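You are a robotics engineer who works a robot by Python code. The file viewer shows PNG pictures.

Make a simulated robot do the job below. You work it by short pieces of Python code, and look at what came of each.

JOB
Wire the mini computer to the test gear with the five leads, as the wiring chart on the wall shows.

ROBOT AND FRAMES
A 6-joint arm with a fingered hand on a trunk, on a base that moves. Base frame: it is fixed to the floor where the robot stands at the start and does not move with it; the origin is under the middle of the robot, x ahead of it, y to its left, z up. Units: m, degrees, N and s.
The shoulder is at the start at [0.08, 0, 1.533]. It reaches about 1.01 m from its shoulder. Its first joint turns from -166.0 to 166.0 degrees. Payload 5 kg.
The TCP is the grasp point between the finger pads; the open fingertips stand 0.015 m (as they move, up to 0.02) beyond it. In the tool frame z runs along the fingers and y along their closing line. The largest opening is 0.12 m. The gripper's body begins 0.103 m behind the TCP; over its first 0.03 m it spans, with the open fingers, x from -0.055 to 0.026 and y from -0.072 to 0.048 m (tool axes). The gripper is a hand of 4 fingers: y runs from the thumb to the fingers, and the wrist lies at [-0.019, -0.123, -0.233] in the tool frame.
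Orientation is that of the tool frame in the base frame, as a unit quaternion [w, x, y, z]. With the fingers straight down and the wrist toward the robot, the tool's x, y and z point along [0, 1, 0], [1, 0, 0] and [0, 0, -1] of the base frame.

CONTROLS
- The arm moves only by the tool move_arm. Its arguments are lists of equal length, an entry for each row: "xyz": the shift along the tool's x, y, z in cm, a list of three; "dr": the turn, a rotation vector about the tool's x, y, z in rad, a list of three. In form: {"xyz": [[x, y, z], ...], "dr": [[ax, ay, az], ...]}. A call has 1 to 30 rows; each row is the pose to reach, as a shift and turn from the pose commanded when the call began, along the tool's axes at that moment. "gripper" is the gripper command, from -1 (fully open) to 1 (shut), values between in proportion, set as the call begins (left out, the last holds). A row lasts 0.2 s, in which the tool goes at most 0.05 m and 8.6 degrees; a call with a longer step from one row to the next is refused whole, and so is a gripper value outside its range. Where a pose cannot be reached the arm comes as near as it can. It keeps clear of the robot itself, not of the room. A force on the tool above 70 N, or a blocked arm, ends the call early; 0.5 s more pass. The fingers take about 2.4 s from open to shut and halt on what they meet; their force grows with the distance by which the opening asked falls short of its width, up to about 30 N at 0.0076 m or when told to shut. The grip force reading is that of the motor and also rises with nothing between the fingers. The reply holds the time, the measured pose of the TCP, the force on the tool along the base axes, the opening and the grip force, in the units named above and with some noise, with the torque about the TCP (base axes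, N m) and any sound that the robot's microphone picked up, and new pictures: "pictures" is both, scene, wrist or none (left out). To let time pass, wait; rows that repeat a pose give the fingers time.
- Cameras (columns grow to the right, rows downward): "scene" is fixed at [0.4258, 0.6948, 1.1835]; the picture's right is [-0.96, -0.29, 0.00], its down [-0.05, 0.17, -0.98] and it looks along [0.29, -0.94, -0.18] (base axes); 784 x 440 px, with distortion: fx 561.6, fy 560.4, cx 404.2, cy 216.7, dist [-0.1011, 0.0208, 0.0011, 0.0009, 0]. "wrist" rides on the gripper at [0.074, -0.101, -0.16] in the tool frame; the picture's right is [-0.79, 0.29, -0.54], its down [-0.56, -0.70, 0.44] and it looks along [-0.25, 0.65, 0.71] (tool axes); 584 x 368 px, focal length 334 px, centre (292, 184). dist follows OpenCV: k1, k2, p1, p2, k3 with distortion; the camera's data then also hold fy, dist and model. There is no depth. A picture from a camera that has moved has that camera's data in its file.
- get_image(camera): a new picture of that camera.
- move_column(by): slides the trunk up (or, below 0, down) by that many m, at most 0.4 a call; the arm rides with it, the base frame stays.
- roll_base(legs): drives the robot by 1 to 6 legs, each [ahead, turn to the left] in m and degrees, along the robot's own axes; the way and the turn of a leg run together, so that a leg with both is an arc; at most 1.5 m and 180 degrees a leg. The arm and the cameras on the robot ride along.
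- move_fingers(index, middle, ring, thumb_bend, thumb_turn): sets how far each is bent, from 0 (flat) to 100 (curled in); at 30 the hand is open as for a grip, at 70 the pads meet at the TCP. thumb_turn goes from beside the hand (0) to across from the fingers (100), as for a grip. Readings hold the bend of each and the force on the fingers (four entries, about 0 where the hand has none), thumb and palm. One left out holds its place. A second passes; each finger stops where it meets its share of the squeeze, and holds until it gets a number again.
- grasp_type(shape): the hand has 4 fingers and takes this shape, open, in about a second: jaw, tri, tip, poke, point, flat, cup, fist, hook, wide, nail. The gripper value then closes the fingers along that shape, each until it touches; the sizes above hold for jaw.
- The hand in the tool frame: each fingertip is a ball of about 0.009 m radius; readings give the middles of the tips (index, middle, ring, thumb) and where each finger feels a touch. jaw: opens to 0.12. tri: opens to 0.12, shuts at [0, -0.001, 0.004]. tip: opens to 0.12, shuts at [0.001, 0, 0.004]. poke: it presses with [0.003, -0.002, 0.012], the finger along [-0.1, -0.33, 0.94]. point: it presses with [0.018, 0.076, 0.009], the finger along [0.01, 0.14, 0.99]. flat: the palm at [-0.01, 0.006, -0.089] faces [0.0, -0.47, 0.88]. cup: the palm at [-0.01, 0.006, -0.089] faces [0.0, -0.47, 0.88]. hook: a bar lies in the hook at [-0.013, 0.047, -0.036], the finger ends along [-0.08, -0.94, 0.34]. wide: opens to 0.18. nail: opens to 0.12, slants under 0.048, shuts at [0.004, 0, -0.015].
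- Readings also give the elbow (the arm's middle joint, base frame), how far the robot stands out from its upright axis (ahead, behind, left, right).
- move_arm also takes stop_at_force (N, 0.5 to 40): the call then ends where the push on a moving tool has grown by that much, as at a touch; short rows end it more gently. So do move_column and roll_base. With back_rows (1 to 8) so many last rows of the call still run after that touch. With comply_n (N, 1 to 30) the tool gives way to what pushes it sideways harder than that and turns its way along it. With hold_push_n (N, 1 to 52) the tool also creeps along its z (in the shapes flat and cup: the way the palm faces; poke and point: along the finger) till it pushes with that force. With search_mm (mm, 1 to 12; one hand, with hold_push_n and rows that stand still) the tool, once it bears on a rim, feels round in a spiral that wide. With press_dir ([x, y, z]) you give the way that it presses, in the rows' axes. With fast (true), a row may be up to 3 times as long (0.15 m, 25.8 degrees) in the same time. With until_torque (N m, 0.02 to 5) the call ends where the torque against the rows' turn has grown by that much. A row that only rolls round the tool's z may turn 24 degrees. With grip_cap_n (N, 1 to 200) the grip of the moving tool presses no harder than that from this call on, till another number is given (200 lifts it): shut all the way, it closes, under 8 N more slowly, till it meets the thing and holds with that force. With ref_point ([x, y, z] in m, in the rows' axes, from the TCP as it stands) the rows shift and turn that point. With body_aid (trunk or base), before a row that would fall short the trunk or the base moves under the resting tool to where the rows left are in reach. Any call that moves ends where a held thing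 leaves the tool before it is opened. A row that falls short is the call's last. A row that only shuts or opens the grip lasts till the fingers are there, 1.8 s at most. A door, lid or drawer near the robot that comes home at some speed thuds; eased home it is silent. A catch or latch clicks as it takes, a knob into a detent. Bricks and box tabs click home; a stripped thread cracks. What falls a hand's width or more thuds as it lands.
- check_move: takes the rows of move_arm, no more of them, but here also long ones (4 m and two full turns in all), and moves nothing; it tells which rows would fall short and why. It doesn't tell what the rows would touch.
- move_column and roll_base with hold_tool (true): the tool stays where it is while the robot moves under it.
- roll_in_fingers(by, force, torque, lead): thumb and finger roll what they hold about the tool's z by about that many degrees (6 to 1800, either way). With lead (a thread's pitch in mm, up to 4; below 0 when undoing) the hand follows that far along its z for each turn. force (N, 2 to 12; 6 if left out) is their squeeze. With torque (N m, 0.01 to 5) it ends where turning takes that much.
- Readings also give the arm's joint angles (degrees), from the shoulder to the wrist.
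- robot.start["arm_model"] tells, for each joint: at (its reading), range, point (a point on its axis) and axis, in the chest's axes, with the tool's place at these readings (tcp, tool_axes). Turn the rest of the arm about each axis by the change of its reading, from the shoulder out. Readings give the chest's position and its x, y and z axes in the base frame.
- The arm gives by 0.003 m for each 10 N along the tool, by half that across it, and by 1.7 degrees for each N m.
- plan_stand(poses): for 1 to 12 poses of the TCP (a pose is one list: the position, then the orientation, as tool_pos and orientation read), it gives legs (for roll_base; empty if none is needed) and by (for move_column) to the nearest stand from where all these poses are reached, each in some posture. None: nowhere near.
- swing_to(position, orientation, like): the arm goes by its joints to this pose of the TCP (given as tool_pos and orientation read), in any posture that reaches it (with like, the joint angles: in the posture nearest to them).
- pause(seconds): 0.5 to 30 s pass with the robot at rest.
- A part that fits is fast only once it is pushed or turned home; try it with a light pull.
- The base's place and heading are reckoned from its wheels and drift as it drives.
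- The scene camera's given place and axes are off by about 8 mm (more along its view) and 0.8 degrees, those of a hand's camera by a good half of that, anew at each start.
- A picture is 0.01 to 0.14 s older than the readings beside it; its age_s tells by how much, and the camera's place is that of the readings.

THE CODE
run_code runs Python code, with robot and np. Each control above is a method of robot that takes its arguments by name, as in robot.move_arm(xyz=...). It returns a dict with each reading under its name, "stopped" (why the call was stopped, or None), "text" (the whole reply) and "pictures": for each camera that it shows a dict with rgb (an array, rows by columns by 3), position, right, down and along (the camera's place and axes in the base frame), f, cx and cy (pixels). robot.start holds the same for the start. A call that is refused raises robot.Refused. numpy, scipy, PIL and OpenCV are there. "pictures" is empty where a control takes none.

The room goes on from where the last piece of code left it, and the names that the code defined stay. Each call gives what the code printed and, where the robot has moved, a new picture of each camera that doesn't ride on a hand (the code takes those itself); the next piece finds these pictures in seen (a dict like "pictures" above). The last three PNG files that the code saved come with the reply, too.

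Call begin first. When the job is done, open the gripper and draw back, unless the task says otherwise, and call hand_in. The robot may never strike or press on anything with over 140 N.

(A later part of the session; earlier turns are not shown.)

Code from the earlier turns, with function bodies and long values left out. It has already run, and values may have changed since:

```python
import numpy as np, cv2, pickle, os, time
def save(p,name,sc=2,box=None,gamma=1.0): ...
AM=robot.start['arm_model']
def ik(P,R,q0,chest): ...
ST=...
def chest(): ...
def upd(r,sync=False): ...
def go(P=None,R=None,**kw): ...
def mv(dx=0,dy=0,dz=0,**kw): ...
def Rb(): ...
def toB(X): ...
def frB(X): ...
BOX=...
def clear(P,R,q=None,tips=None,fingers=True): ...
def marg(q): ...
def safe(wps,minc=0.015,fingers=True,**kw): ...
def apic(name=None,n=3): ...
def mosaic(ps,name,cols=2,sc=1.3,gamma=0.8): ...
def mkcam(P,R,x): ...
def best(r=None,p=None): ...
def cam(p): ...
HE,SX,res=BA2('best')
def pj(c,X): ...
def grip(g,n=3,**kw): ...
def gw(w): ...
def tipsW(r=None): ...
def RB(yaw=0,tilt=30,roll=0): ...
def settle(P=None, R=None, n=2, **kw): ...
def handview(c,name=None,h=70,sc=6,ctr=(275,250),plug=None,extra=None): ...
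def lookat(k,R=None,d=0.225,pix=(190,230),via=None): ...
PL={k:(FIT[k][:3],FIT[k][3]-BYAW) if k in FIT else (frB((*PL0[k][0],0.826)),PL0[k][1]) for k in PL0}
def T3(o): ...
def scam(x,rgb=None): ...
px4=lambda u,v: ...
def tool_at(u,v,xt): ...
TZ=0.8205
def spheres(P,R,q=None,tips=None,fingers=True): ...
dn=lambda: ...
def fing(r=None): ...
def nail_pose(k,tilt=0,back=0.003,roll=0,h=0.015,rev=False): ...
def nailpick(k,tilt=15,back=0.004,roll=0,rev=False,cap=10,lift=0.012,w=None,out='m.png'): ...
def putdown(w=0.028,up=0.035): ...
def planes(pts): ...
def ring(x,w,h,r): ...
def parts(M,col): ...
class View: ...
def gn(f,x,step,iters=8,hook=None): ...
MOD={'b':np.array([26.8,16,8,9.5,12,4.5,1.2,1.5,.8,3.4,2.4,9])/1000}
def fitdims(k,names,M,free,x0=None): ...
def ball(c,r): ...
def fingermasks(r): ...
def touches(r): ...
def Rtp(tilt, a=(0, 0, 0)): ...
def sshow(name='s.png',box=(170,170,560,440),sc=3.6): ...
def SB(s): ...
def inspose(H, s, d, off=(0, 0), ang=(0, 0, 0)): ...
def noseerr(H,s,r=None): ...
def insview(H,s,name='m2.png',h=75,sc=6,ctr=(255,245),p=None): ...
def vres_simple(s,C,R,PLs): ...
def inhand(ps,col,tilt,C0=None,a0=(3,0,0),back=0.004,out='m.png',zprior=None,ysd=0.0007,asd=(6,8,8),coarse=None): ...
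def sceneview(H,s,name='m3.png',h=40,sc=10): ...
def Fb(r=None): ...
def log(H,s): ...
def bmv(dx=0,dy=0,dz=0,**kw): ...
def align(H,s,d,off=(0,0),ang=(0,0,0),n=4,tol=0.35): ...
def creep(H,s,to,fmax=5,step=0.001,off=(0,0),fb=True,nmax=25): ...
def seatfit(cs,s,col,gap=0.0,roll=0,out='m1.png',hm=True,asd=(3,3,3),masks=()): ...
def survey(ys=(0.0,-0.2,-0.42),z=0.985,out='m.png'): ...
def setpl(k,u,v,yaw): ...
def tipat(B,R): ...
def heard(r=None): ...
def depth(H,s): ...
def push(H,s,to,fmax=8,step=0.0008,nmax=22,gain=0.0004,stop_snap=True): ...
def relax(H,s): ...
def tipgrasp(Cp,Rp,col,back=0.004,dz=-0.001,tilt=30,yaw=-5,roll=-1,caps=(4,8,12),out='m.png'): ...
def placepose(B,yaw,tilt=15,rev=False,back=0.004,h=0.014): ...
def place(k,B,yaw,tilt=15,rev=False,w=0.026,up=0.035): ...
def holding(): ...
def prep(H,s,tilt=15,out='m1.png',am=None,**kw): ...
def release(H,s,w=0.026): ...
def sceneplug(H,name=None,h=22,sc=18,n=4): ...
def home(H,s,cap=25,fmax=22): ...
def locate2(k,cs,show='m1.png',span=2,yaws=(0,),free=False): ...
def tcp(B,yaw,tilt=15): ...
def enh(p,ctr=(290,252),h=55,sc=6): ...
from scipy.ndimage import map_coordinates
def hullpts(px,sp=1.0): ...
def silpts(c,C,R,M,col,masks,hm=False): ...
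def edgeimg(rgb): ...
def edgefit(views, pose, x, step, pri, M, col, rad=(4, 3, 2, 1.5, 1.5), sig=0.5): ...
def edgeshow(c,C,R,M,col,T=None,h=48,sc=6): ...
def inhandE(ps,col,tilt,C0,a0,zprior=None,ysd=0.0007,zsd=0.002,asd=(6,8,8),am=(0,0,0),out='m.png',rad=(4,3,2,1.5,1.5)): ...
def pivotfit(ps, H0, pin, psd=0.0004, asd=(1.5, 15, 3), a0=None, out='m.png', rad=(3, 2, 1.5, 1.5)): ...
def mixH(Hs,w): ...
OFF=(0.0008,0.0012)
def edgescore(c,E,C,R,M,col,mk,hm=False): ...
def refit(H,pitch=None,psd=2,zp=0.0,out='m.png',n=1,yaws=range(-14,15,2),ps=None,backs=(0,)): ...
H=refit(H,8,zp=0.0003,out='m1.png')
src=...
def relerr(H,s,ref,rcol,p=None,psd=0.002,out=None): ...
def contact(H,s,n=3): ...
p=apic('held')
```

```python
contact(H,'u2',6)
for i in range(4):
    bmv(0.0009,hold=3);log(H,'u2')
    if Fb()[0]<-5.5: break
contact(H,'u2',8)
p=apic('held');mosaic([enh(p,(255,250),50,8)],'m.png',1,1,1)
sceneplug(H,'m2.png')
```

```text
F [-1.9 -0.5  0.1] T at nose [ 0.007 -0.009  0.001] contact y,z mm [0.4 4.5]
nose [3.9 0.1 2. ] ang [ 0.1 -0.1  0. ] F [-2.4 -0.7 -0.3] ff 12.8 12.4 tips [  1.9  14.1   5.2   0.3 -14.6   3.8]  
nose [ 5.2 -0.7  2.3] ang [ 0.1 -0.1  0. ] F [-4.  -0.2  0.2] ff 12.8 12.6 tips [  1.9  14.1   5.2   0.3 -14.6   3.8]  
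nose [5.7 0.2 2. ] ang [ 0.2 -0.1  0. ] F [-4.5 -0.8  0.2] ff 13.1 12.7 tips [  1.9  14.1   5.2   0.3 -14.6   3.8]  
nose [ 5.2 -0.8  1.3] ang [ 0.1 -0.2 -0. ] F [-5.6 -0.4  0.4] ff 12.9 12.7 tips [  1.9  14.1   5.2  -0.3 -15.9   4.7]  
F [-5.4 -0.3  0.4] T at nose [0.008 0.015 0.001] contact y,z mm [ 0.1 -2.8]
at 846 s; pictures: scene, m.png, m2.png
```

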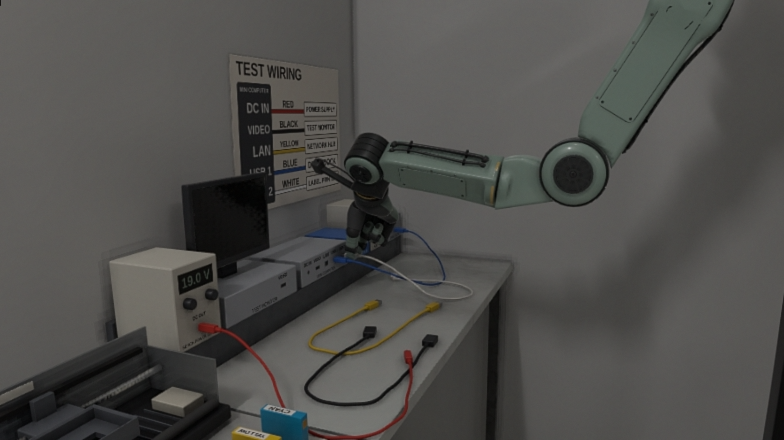

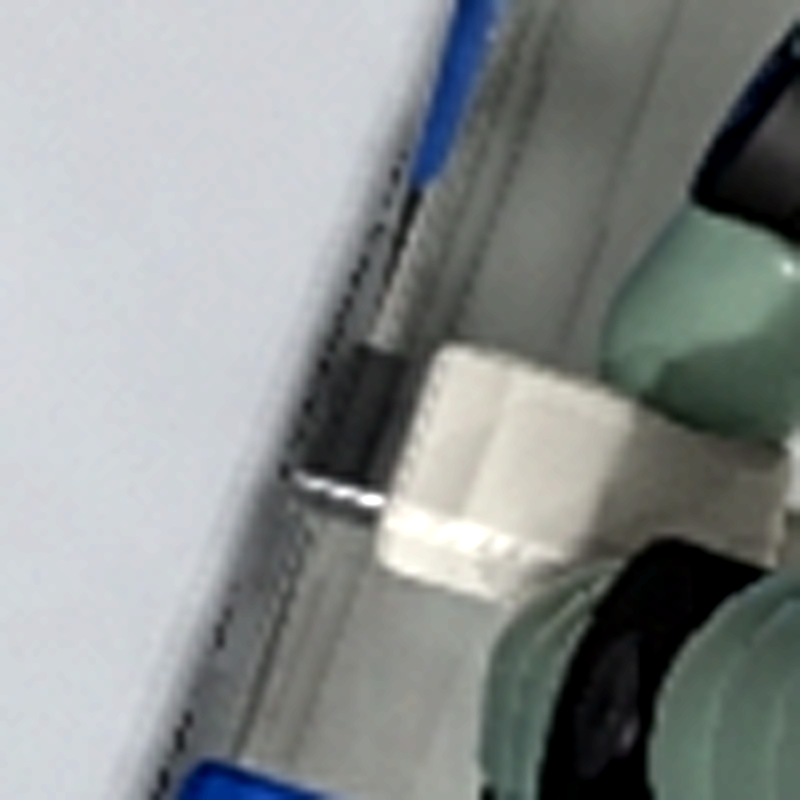

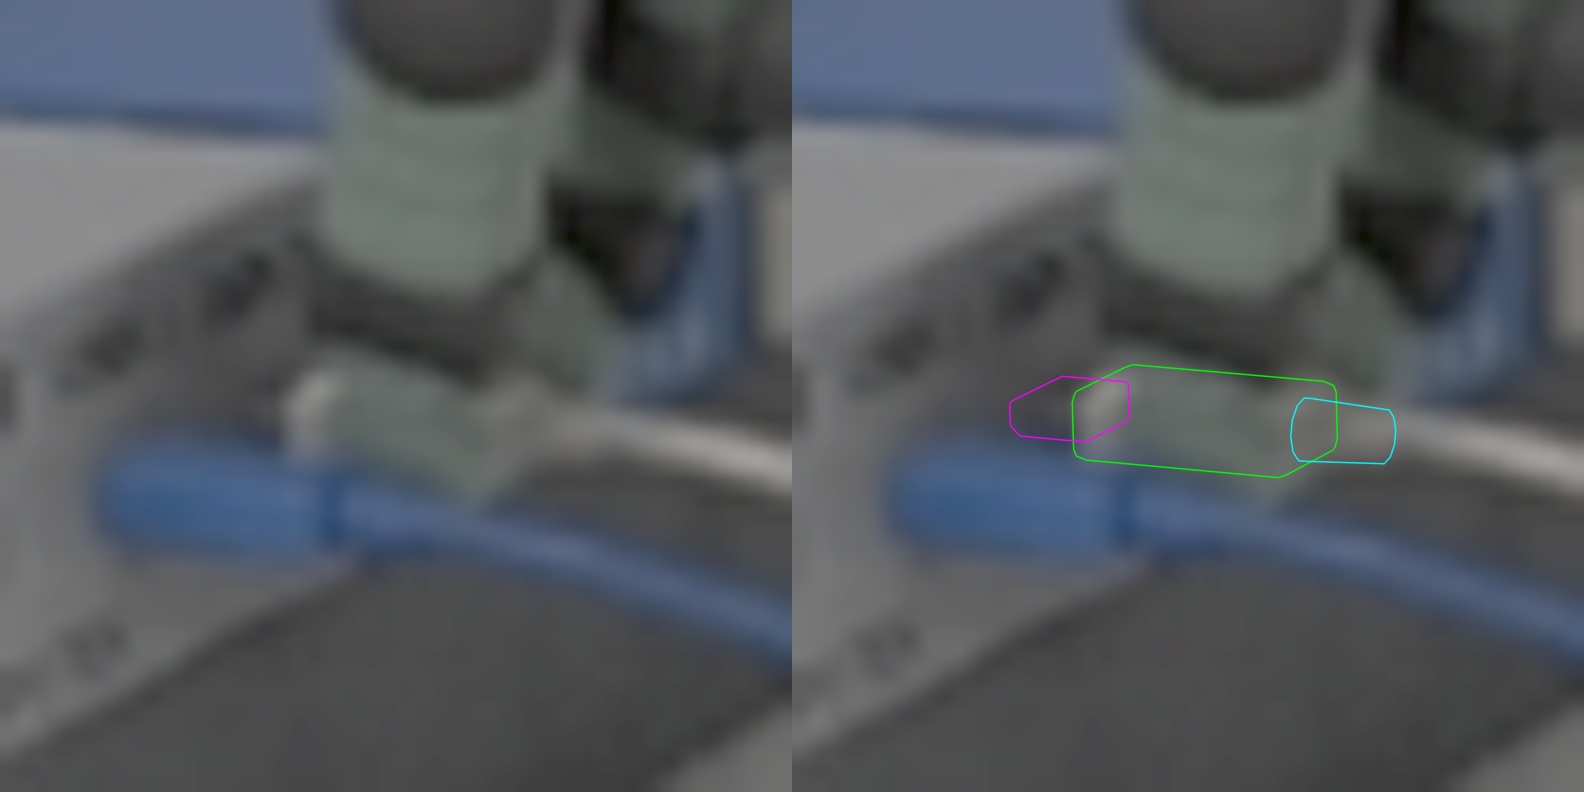

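```python
ok=push(H,'u2',0.014,fmax=9,step=0.001)
grip(1,3,grip_cap_n=17)
if not ok: ok=push(H,'u2',0.014,fmax=16,step=0.001)
print(ok);fing()
p=apic('held');mosaic([enh(p,(265,265),65,7)],'m.png',1,1,1)
```

```text
d 5.5 nose [ 6.7 -0.7  1. ] ang [ 0.2 -0.2  0. ] F [-6.8 -0.5  1. ] ff 13.7 14.2 tips [  1.9  13.1   4.2  -0.1 -16.2   4.1]  
d 5.7 nose [ 6.9 -0.7  0.7] ang [ 0.2 -0.3  0. ] F [-7.1  0.   0.6] ff 13.3 13.4 tips [  1.9  13.1   4.2  -0.1 -16.2   4.1]  
d 6.2 nose [ 7.6 -0.4  0.2] ang [ 0.1 -0.3  0. ] F [-8.3 -0.7  1. ] ff 13.4 13.7 tips [  1.9  13.1   4.2  -0.1 -16.2   4.1]  
d 6.7 nose [ 8.1 -0.4  0.4] ang [ 0.1 -0.3  0. ] F [-8.6 -0.3  0.7] ff 13.4 13.7 tips [  1.9  13.1   4.2  -0.1 -16.2   4.1]  
d 6.9 nose [ 8.7 -0.4  0.6] ang [ 0.1 -0.3  0. ] F [-10.2   0.3   0.7] ff 12.7 12.8 tips [  1.2  14.4   5.5   0.  -15.6   4.1]  
d 7.9 nose [ 9.6 -0.3  1. ] ang [ 0.2 -0.3  0. ] F [-10.2   0.8   0.6] ff 16.5 17.8 tips [  1.2  14.4   5.5  -0.9 -14.5   3.5]  
d 8.4 nose [10.4  0.8  0.8] ang [ 0.2 -0.4  0. ] F [-11.7   0.2   0.8] ff 17.3 17.2 tips [  1.2  14.4   5.5  -0.9 -14.5   3.5]  
d 10.9 nose [12.5  0.9  1. ] ang [ 0.2 -0.4  0. ] F [-9.1  0.1  0.6] ff 17.1 17.1 tips [  1.2  14.4   5.5  -0.9 -14.5   3.5] ['heard: snap'] 
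True
  tips [0.0012, 0.0144, 0.0055] [-0.0009, -0.0145, 0.0035] ff [17.1, 0.0, 0.0, 0.0, 17.1, 0.0] w 0.0094 ['touch: [[0.002, 0.0078, 0.0047], -, -, [-0.0001, -0.0084, 0.0041]]']
at 854 s; pictures: scene, m.png
```

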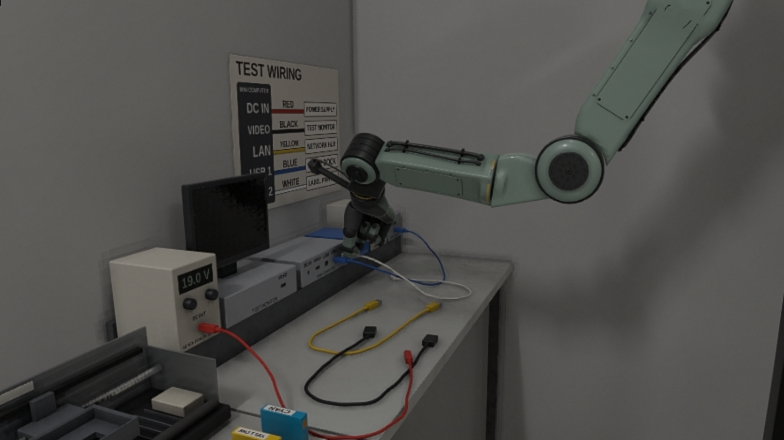

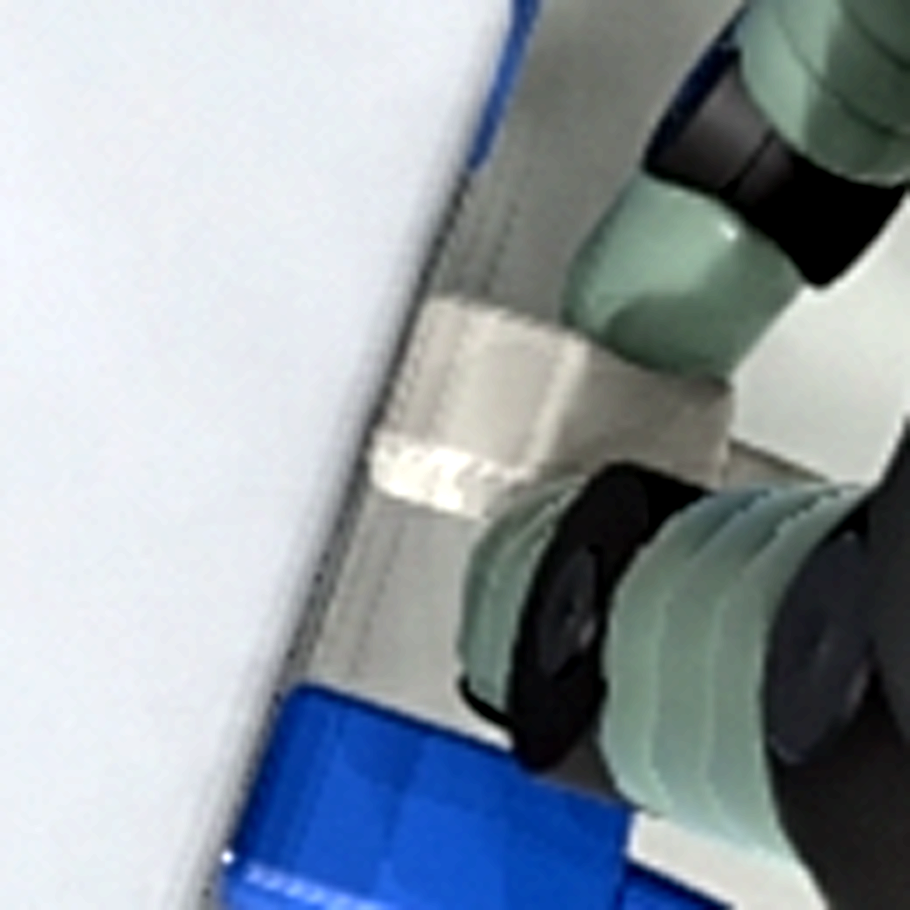

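```python
push(H,'u2',0.03,fmax=14,step=0.0011,nmax=6,stop_snap=False)
relax(H,'u2');log(H,'u2')
grip(1,3,grip_cap_n=6)
grip(gw(0.019),6);log(H,'u2');fing()
```

```text
d 11.4 nose [13.1  0.7  1.8] ang [ 0.2 -0.3  0. ] F [-9.8 -0.2  0.2] ff 17.1 17.0 tips [  1.2  14.4   5.5  -0.9 -14.5   3.5]  
d 11.9 nose [13.7  0.8  1.5] ang [ 0.2 -0.4  0. ] F [-10.7   0.5   0.1] ff 16.6 17.5 tips [  1.2  14.4   5.5  -0.9 -14.5   3.5]  
d 11.6 nose [14.   0.7 -0.1] ang [ 0.1 -0.6  0. ] F [-14.    0.3  -0.1] ff 16.5 17.4 tips [  1.2  14.4   5.5  -0.9 -14.5   3.5]  
d 11.9 nose [14.5 -0.2 -0.3] ang [ 0.  -0.6  0.1] F [-15.2   1.8   0.7] ff 15.8 18.0 tips [  1.2  14.4   5.5  -1.8 -14.4   2.6]  
nose [11.   0.7  1.5] ang [ 0.3 -0.   0. ] F [-1.1 -0.6 -0.2] ff 16.3 16.3 tips [  3.1  14.1   4.9   2.2 -15.4   3.5]  
nose [11.   0.7  1.5] ang [ 0.3 -0.   0. ] F [-1.1 -0.6 -0.2] ff 16.3 16.3 tips [  3.1  14.1   4.9   2.2 -15.4   3.5]  
nose [10.  -1.5  1.6] ang [ 0.2 -0.1  0. ] F [-0.8 -2.6  1.2] ff 0.0 5.1 tips [  1.1  18.8   4.6   1.3 -21.    2.6]  
  tips [0.0011, 0.0188, 0.0046] [0.0013, -0.021, 0.0026] ff [0.0, 0.0, 0.1, 0.0, 5.1, 0.1] w 0.019 ['touch: [-, -, -, [0.0005, -0.0319, 0.0014]]']
at 865 s; pictures: scene
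```

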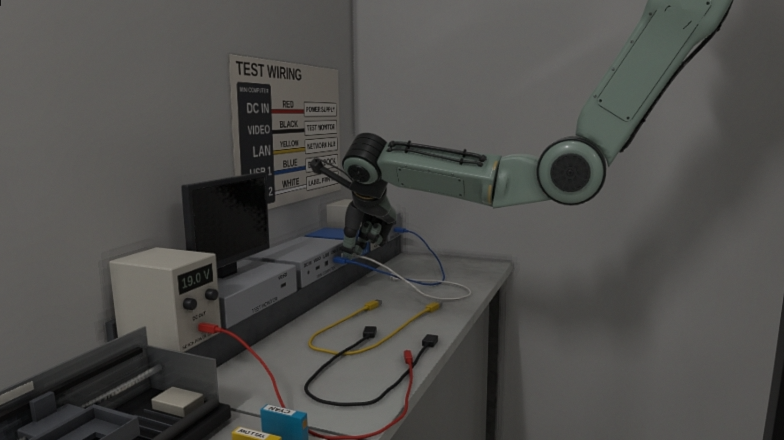

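```python
bmv(0,-0.002,0.001,hold=1);log(H,'u2')
bmv(0,-0.0005,0.012,step=0.003,stop_at_force=5);log(H,'u2');bmv(-0.025,0,0.04,step=0.012)
safe([(frB((-0.085,-0.39,0.935)),RB(10,42))],quiet=True,minc=0.01,hold=2)
c1=cam(apic());save(c1['rgb'],'m2.png',2)
_=seatfit([c1],'u2','w',out='m.png');_=seatfit([c1],'u1','b')
```

```text
nose [ 9.9 -2.2  2.8] ang [ 0.2 -0.2  0. ] F [-0.7 -3.6  0.5] ff 0.1 3.5 tips [  1.1  18.8   4.6   0.9 -22.1   4.3]  
nose [10.7 -1.  14.1] ang [ 0.3 -0.2  0. ] F [ 0.2 -0.5 -1. ] ff 0.0 0.0 tips [  1.1  18.8   4.6   0.7 -20.9   3.2]  
sim: clear (0.0506, 'idx', 'pc') margin 33.6 err 0.0 q [  9.   2.   0. 102. -29. -59.  92.]
seat u2 front [0.2 0.7 1. ] ypr [0.8 0.4 2.1]
seat u1 front [-0.1  0.9  0.5] ypr [-3.7  1.3  1.6]
at 870 s; pictures: scene, m2.png, m.png, m1.png
```

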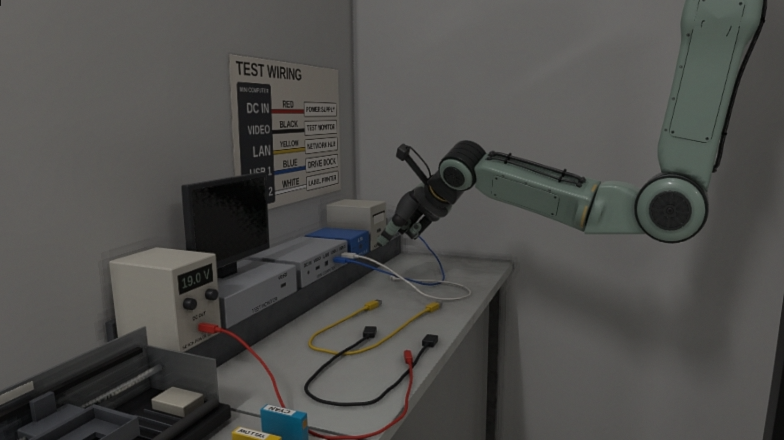

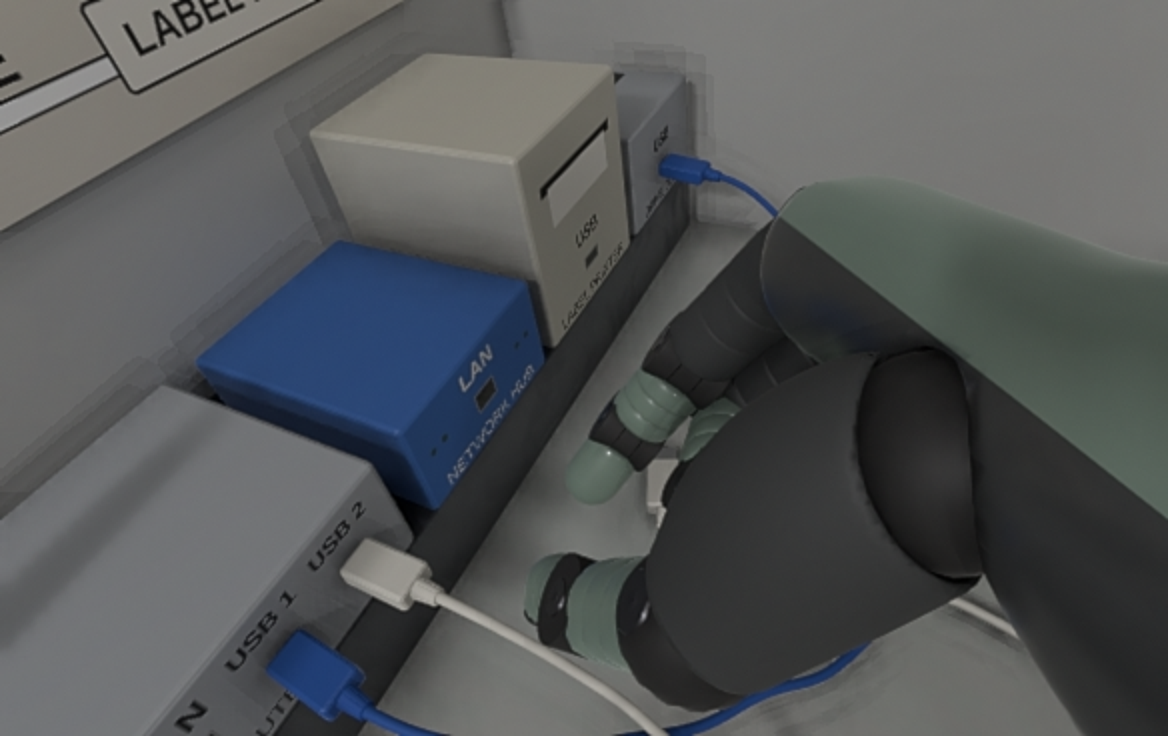

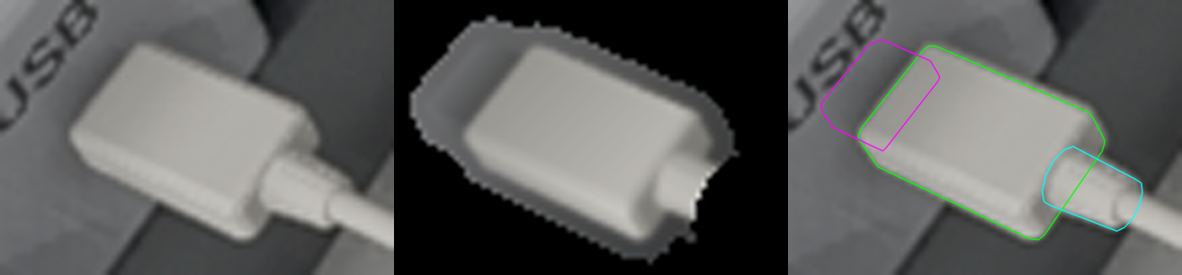

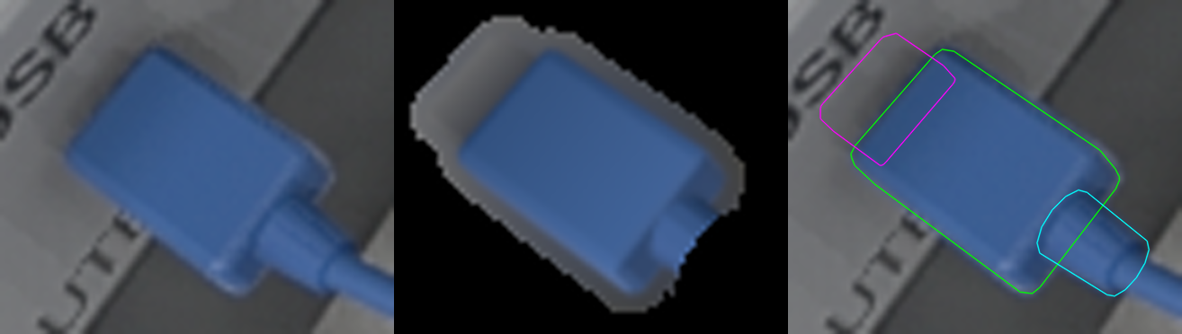

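```python
safe([(frB((-0.17,-0.42,0.99)),RB(20,25))],quiet=True,minc=0.01)
upd(robot.grasp_type(shape='nail'));grip(gw(0.027),8,grip_cap_n=200);fing()
survey((-0.44,-0.3,-0.12))
```

```text
sim: clear (0.0994, 'idx', 'pc') margin 26.5 err 0.0 q [ 17.   1.   0. 121. -17. -81.  59.]
  tips [0.0041, 0.0218, -0.0135] [0.0027, -0.0245, -0.016] ff [0.0, 0.0, 0.0, 0.0, 0.0, 0.0] w 0.026 [] 
sim: clear (0.1217, 'mcpR', 'side') margin 24.7 err 0.0 q [ 45.   5.   0. 119.  20. -90.  -8.]
sim: clear (0.1567, 'mcpR', 'side') margin 16.5 err 0.0 q [ 25.  -5.   0. 131.   9. -88.   8.]
sim: clear (0.1707, 'idx', 'table') margin 13.0 err 0.0 q [-11.  -8.   0. 133. -13. -89.  37.]
at 881 s; pictures: scene, m.png
```

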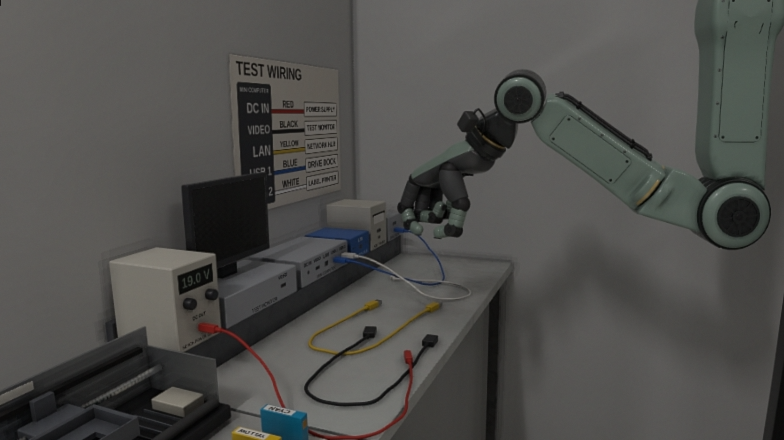

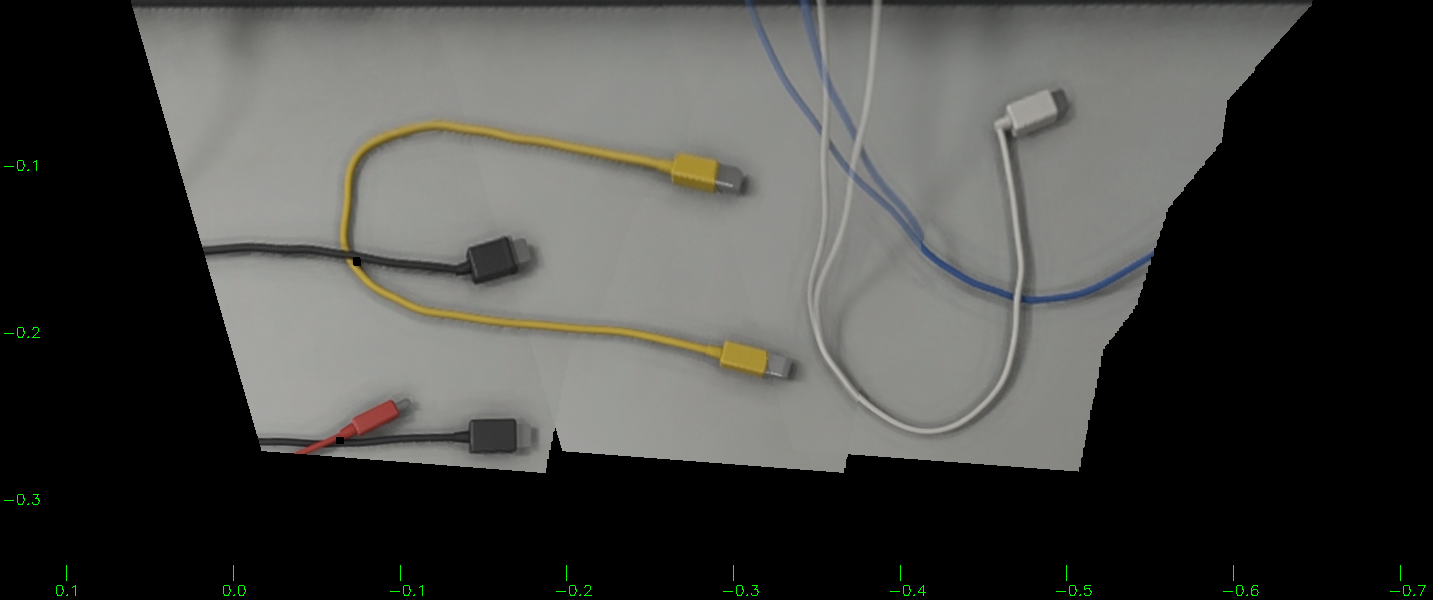

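```python
setpl('w1',1032,111,-70);setpl('y2',744,357,-102);setpl('y1',694,173,-101)
for rev,tilt,roll in [(False,15,0),(False,0,0),(False,15,-8),(True,0,0),(True,15,0),(True,0,6)]:
    P,R=nail_pose('w1',tilt,0.002,roll,0.009,rev);q,e=ik(P,R,ST.last['joint angles'] if rev else [11,25,0,68,-39,-90,110],chest())
    print(rev,tilt,roll,'e',round(e,4),'marg',round(marg(q)),q.round(0))
    S=[(round(min(np.linalg.norm(np.maximum(0,np.maximum(np.array(lo)-toB(c),toB(c)-np.array(hi))))-r for b,(lo,hi) in BOX.items() if b!='table'),4),n) for n,c,r in spheres(P,R,q)];print('   ',sorted(S)[:3])
print(AM['range'])
```

```text
False 15 0 e 0.0379 marg 10 [ 11.  53.   0.  12. -28. -84. 161.]
    [(np.float64(0.0032), 'cam'), (np.float64(0.0049), 'flange'), (np.float64(0.0059), 'thmp')]
False 0 0 e 0.0487 marg 10 [ 15.  55.   0.  12. -19. -87. 149.]
    [(np.float64(-0.024), 'cam'), (np.float64(0.0018), 'thmp'), (np.float64(0.0048), 'stalk')]
False 15 -8 e 0.0558 marg 10 [ 10.  53.   0.  12. -31. -87. 160.]
    [(np.float64(-0.0114), 'flange'), (np.float64(0.0006), 'thmp'), (np.float64(0.0043), 'thb')]
True 0 0 e 0.0 marg 52 [ 32.  30.   0.  54.  32. -63. -60.]
    [(np.float64(0.003), 'mcpR'), (np.float64(0.0035), 'pip'), (np.float64(0.0063), 'knR')]
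True 15 0 e 0.0 marg 24 [ 36.  44.   0.  26.  43. -64. -66.]
    [(np.float64(-0.0036), 'mcpR'), (np.float64(0.0009), 'pip'), (np.float64(0.0033), 'knR')]
True 0 6 e 0.0 marg 49 [ 31.  33.   0.  51.  25. -65. -56.]
    [(np.float64(-0.0047), 'mcpR'), (np.float64(0.001), 'pip'), (np.float64(0.0026), 'knR')]
[[-164.0, 164.0], [-66.0, 124.0], [0.0, 0.0], [2.0, 147.0], [-164.0, 164.0], [-115.0, 115.0], [-172.0, 172.0]]
at 881 s; pictures: none, as the robot has not moved
```

```python
c=lookat('w1',RB(-10,20),via=[(frB((-0.17,-0.42,0.99)),RB(20,20))]);locate2('w1',[c],yaws=(-6,0,6))
save(c['rgb'],'m2.png',1.5)
C=toB(PL['w1'][0])
for yaw in(-45,-40,-35):
  for tilt in(10,15):
    P,R=placepose(C,yaw,tilt,back=0,h=0.0105);q,e=ik(P,R,ST.last['joint angles'],chest());print(yaw,tilt,round(e,4),round(marg(q)),q.round(0))
```

```text
sim: clear (0.0507, 'thumb', 'table') margin 14.5 err 0.0 q [ 10.  11.   0.  88. -38. -82.  98.]
w1 [-0.0665 -0.4772  0.826 ] -68.0 [] res 3.17
-45 10 0.0106 10 [ 11.  52.   0.  12. -35. -80. 140.]
-45 15 0.005 10 [ 10.  51.   0.  12. -38. -79. 145.]
-40 10 0.0043 10 [ 10.  51.   0.  12. -37. -79. 137.]
-40 15 0.0 20 [  9.  46.   0.  22. -39. -81. 138.]
-35 10 0.0 20 [ 10.  46.   0.  22. -37. -81. 130.]
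-35 15 0.0 31 [ 10.  40.   0.  33. -39. -82. 131.]
at 884 s; pictures: scene, m1.png, m2.png
```

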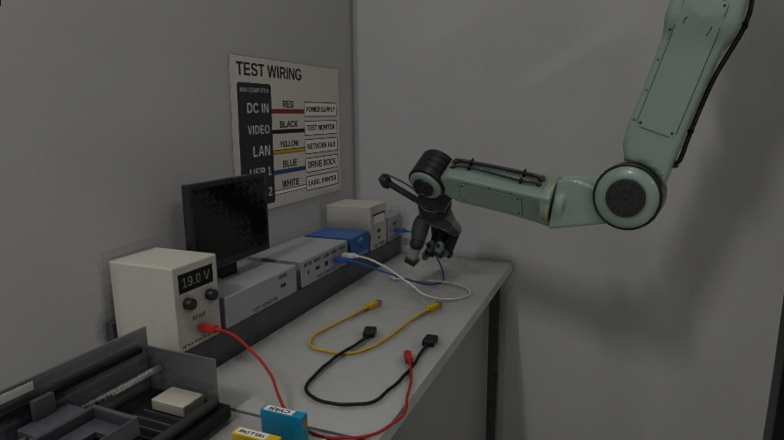

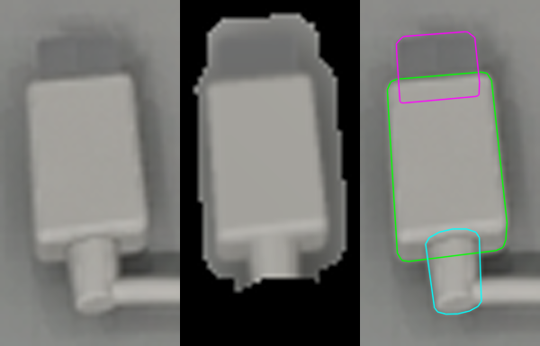

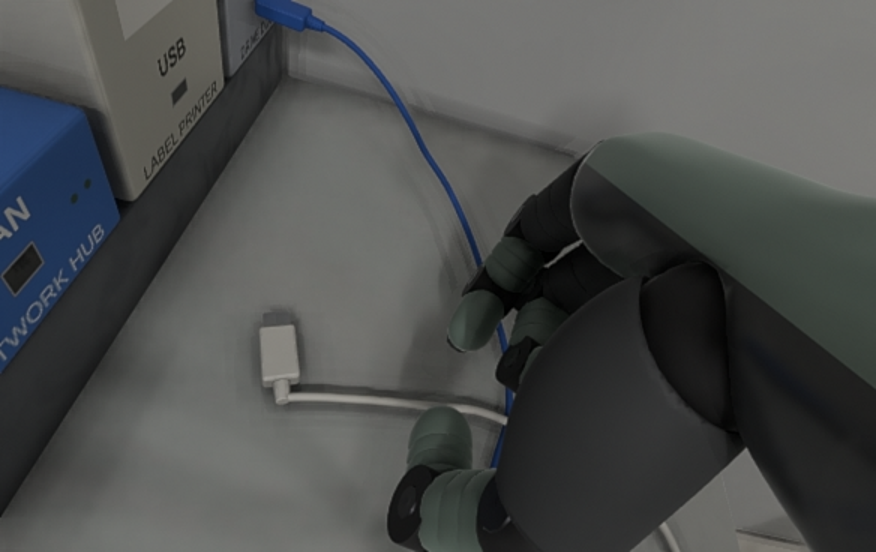

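```python
grip(gw(0.032),4)
C=toB(PL['w1'][0])
P,R=placepose(C,-36,15,back=0,h=0.014)
safe([(P+[0,0,0.03],R)],quiet=True,minc=0.008);settle(P,R,step=0.008)
go(hold=5,hold_push_n=2,press_dir=dn(),quiet=True);mv(dz=0.0015,quiet=True,hold=1);print(toB(tipsW()[[0,3]]),ST.last['force']);fing()
ims=[handview(cam(apic(n=1)),sc=4)]
grip(gw(0.018),5,grip_cap_n=3);fing()
ims.append(handview(cam(apic(n=1)),sc=4))
z0=ST.P[2];P1,R1=placepose(C,-36,15,back=0,h=0.014);dz=z0-P1[2]
wps=[]
for yaw in(-20,0,15,24):
    P,R=placepose(C,yaw,15,back=0,h=0.014);wps.append((P+[0,0,dz],R))
safe(wps,dstep=3,quiet=True,minc=-0.004,hold=1);fing()
ims.append(handview(cam(apic(n=1)),sc=4));mosaic(ims,'m.png',3,0.9,1)
```

```text
sim: clear (0.0269, 'thip', 'riser') margin 25.4 err 0.0 q [ 10.  37.   0.  45. -39. -90. 126.]
[[-0.0816 -0.5008  0.8293]
 [-0.0519 -0.4576  0.832 ]] [0.2, -0.7, 0.6]
  tips [0.0032, 0.0255, -0.0131] [0.0027, -0.0269, -0.0161] ff [0.1, 0.0, 0.0, 0.0, 0.0, 0.0] w 0.0316 [] 
  tips [0.0047, 0.0181, -0.0157] [0.003, -0.0194, -0.0166] ff [0.0, 0.1, 0.1, 0.0, 0.1, 0.0] w 0.0186 [] stopped in row 5: the held thing left the tool; the commanded pose is now the measured one
sim: clear (0.0022, 'thumb', 'table') margin 33.5 err 0.0 q [ 19.  17.   0.  72. -22. -56.  60.]
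  tips [0.0047, 0.0181, -0.0157] [0.003, -0.0194, -0.0166] ff [0.3, 0.0, 0.1, 0.1, 0.2, 0.1] w 0.0187 ['touch: [[0.0062, 0.0113, -0.0121], -, -, -]']
at 897 s; pictures: scene, m.png
```

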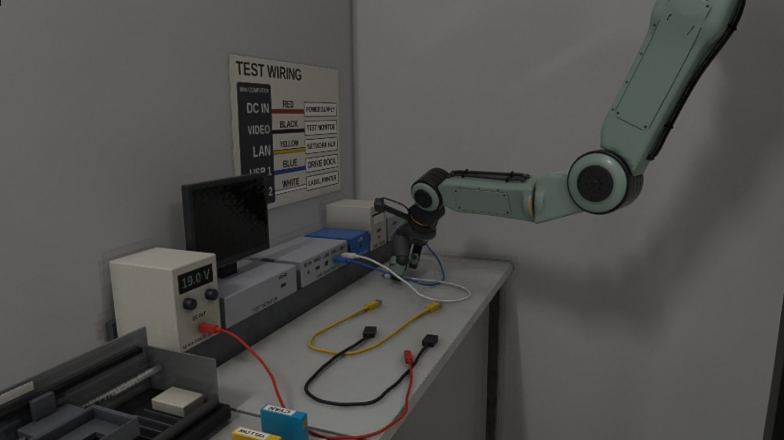

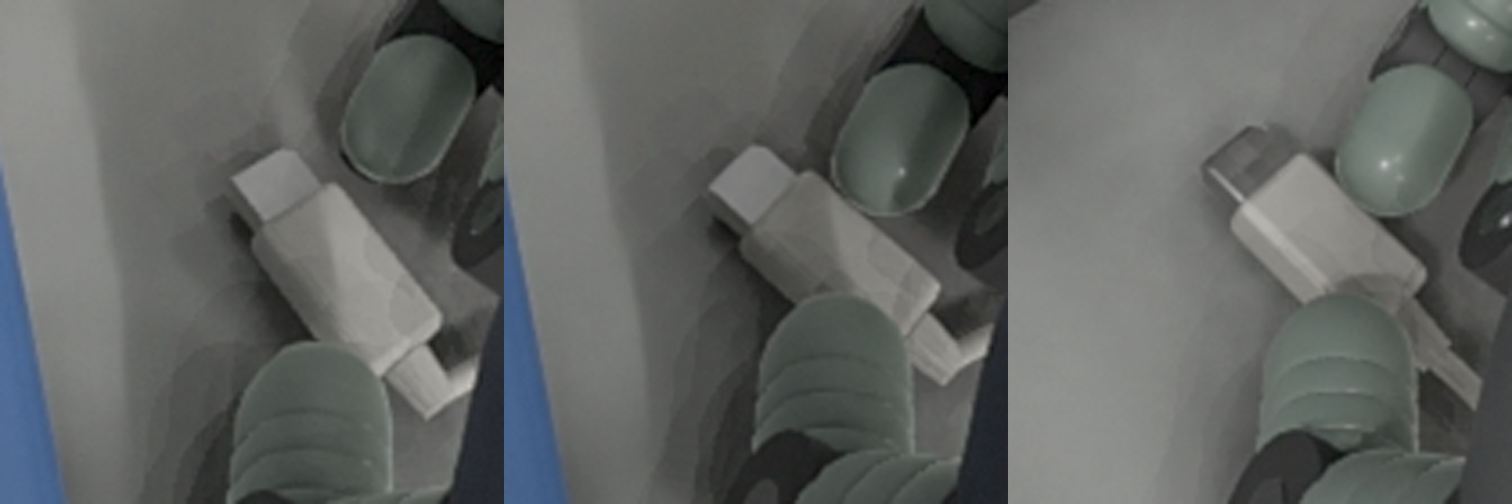

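```python
grip(gw(0.027),4);mv(dz=0.03,step=0.01,quiet=True)
PL['w1']=(PL['w1'][0],2)
c=lookat('w1',RB(0,20));locate2('w1',[c],yaws=(-8,0,8),span=3)
for tilt in(15,20,24):
    P,R=nail_pose('w1',tilt,0.005,0,0.0085);print(tilt,sorted([(round(cc[2]-r-TZ,4),n) for n,cc,r in spheres(P,R)])[:6])
```

```text
sim: clear (0.0387, 'thumb', 'table') margin 40.1 err 0.0 q [ 14.   8.   0.  92. -33. -75.  86.]
w1 [-0.0612 -0.4774  0.826 ] 1.0 [] res 3.22
15 [(np.float64(-0.0002), 'thumb'), (np.float64(0.0001), 'idx'), (np.float64(0.002), 'dip'), (np.float64(0.0049), 'thip'), (np.float64(0.0158), 'knR2'), (np.float64(0.0162), 'knM')]
20 [(np.float64(-0.0003), 'thumb'), (np.float64(0.0001), 'idx'), (np.float64(0.0021), 'dip'), (np.float64(0.0046), 'thip'), (np.float64(0.0117), 'knR2'), (np.float64(0.0143), 'knM')]
24 [(np.float64(-0.0003), 'thumb'), (np.float64(0.0001), 'idx'), (np.float64(0.0022), 'dip'), (np.float64(0.0043), 'thip'), (np.float64(0.0084), 'knR2'), (np.float64(0.0127), 'knM')]
at 901 s; pictures: scene, m1.png
```

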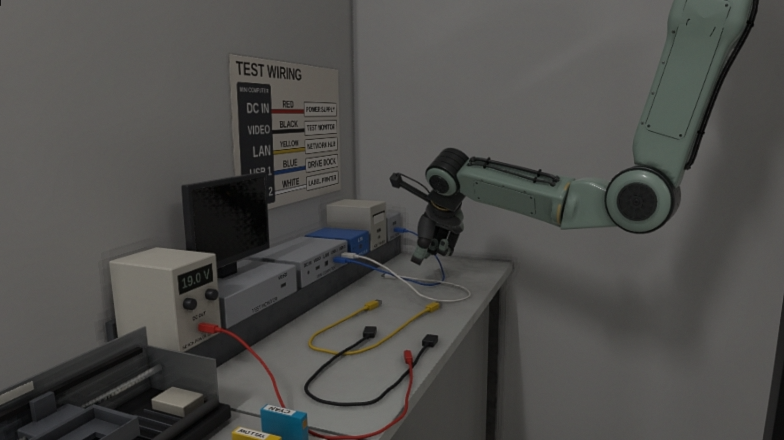

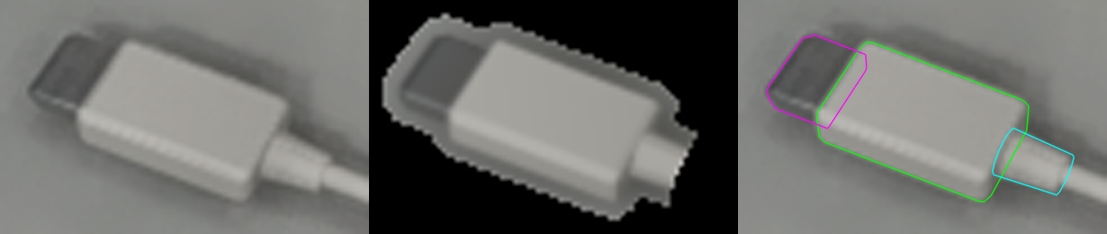

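```python
nailpick('w1',20,0.005,cap=10)
t=np.array(ST.last['fingertips']);mid=(t[0]+t[3])/2
H0=inhandE([ST.pics['held']],'w',20,mid+Rtp(20)@[0.005,0.001,-0.0033],(3,0,0),asd=(3,3,3),am=(3,0,0),out='m1.png')
H1=inhand([ST.pics['held']],'w',20,H0['C'],H0['a'],out=None)
```

```text
sim: clear (0.0252, 'thumb', 'table') margin 43.6 err 0.0 q [ 14.  19.   0.  73. -34. -67.  90.]
  tips [0.0038, 0.0229, -0.0155] [0.0027, -0.0232, -0.0169] ff [1.6, 0.0, 0.1, 0.1, 2.8, 0.0] w 0.0277 ['touch: [[-0.0022, 0.0171, -0.0071], -, -, [-0.0027, -0.0228, -0.0071]]'] 
  z [0.8292 0.8301]
  tips [0.0057, 0.0131, -0.0152] [0.0033, -0.0174, -0.0184] ff [5.5, 0.0, 0.0, 0.1, 6.9, 0.0] w 0.0122 ['touch: [[0.003, 0.0092, -0.0117], -, -, [0.0013, -0.012, -0.0123]]'] 
  z [0.8281 0.8302]
  tips [0.0057, 0.0131, -0.0152] [0.0025, -0.0179, -0.0164] ff [2.1, 0.0, 0.0, 0.0, 2.1, 0.0] w 0.0118 ['touch: [[0.004, 0.006, -0.0143], -, -, [0.0013, -0.0099, -0.0143]]'] 
  tips [0.0047, 0.0129, -0.0136] [0.0025, -0.0179, -0.0164] ff [3.9, 0.1, 0.1, 0.0, 3.5, 0.0] w 0.0106 ['touch: [[0.0045, 0.0062, -0.0133], -, -, [0.0026, -0.0094, -0.0147]]'] 
edge C [  9.4  -3.8 -11. ] ypr [ 2.4  1.1 -1.3] sd [0.3 0.4 0.7 1.2 1.9 2.8] nose [30.8 -4.8 -3.7] pinch in plug [-6.8 -1.3  1.9] res 0.252
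inhand C [  9.6  -3.9 -10.9] ypr [ 1.6 -0.2  0.6] sd [0.1 0.1 0.2 0.4 0.6 0.7] nose [30.8 -4.5 -3.1] pinch in plug [-7.1 -1.4  1.8] res 4.95
at 911 s; pictures: scene, m.png, m1.png
```

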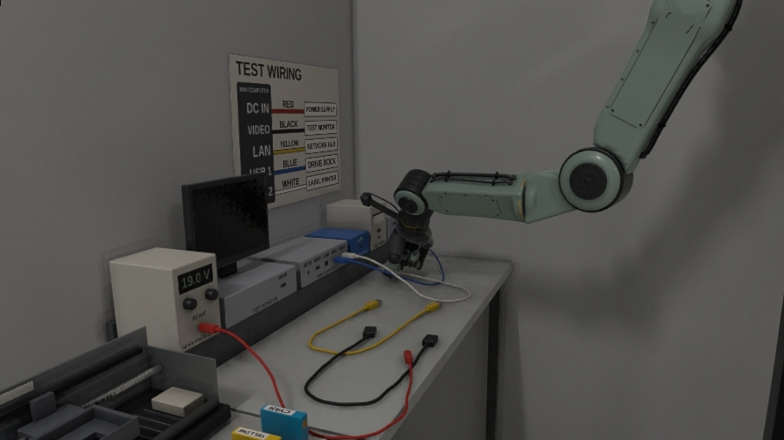

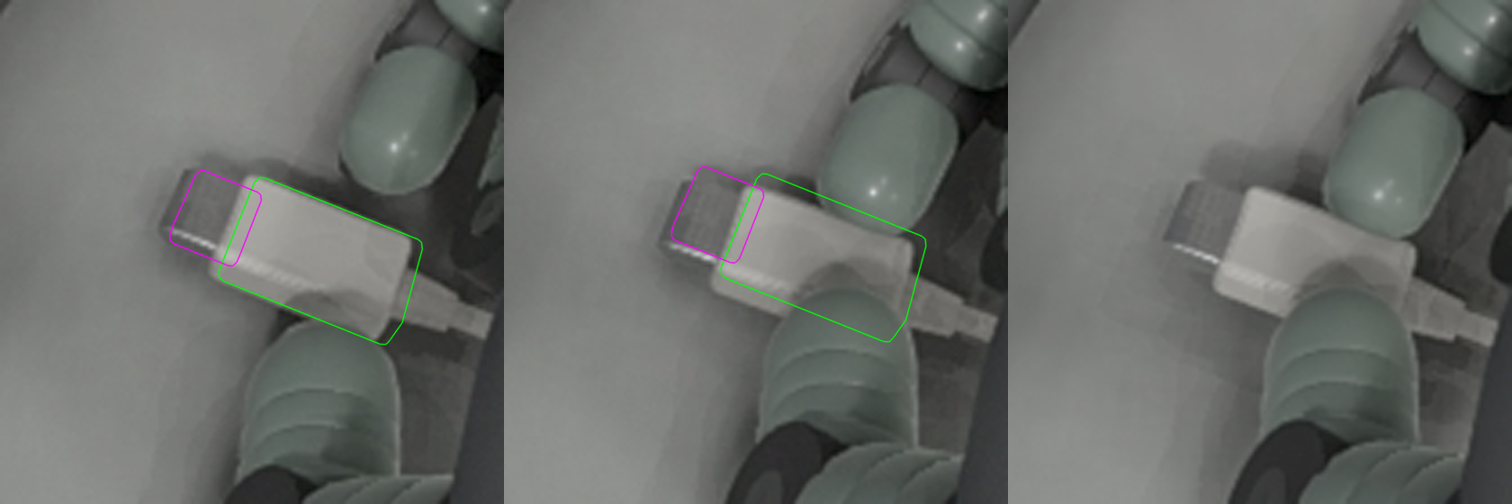

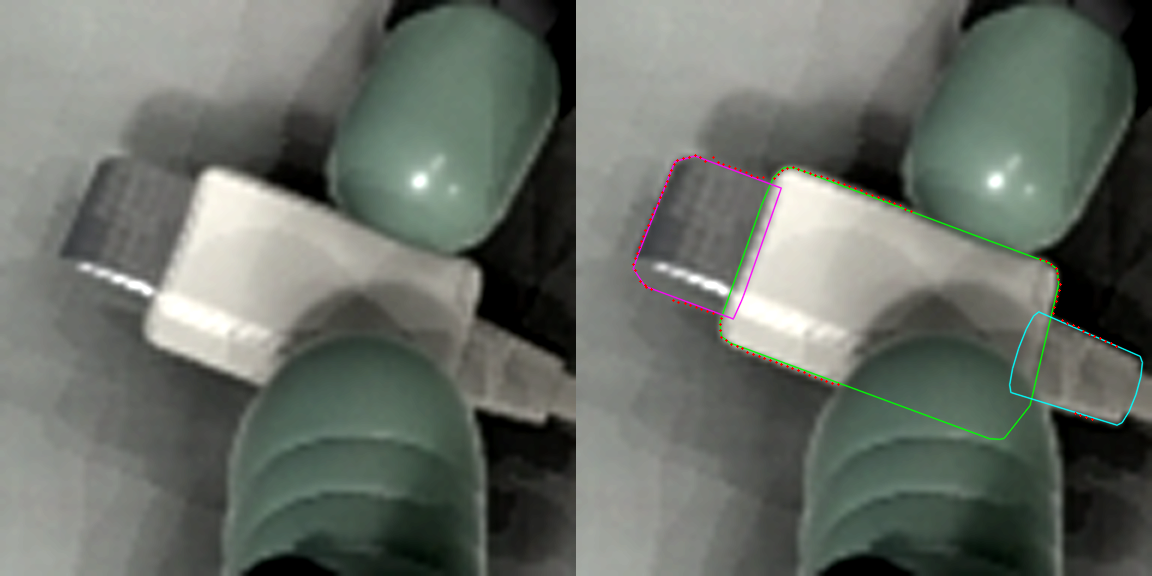

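```python
H0=mixH([H0,H1],[.5,.5]);H=H0
P,R=inspose(H,'prn',-0.015);print('end clear',clear(*inspose(H,'prn',0.013)))
safe([(ST.P+Rb()@[-0.003,-0.01,0.035],ST.R),(P+Rb()@[-0.012,0.01,-0.002],R),(P,R)],step=0.01,hold=3,minc=0.004,quiet=True,stop_at_force=5);fing()
p=apic('held');pin=np.array([0.0035,-0.002,-0.0135])
Ha=pivotfit([p],H0,pin,a0=H0['a']+[0,3,0],rad=(4,3,2,1.5,1.5))
Hf=inhandE([p],'w',20,Ha['C'],Ha['a'],out='m1.png',zprior=0.0025,am=Ha['a'])
_=insview(Ha,'prn',p=p)
```

```text
end clear (0.0053, 'dip', 'prn')
sim: clear (0.0333, 'dip', 'prn') margin 45.3 err 0.0 q [ 21.  27.   0.  68. -32. -68.  85.]
  tips [0.0047, 0.0129, -0.0136] [0.0025, -0.0179, -0.0164] ff [3.8, 0.1, 0.0, 0.1, 3.6, 0.0] w 0.0106 ['touch: [[0.0037, 0.0063, -0.0127], -, -, [0.0023, -0.0106, -0.0148]]'] 
pivot C [  9.6  -3.9 -10.8] ypr [1.4 1.3 1.1] sd [0.2 0.3 0.4 1.1 1.9 2.7] nose [31.  -4.4 -3.6] dpin [-0.1 -0.1  0.2] res 0.226
edge C [ 9.  -2.8 -9.1] ypr [ 0.3 -0.9  0.8] sd [0.3 0.5 0.8 1.9 3.2 5.6] nose [30.1 -3.  -1. ] pinch in plug [-7.1 -0.5  3.6] res 0.246
at 916 s; pictures: scene, m.png, m1.png, m2.png
```

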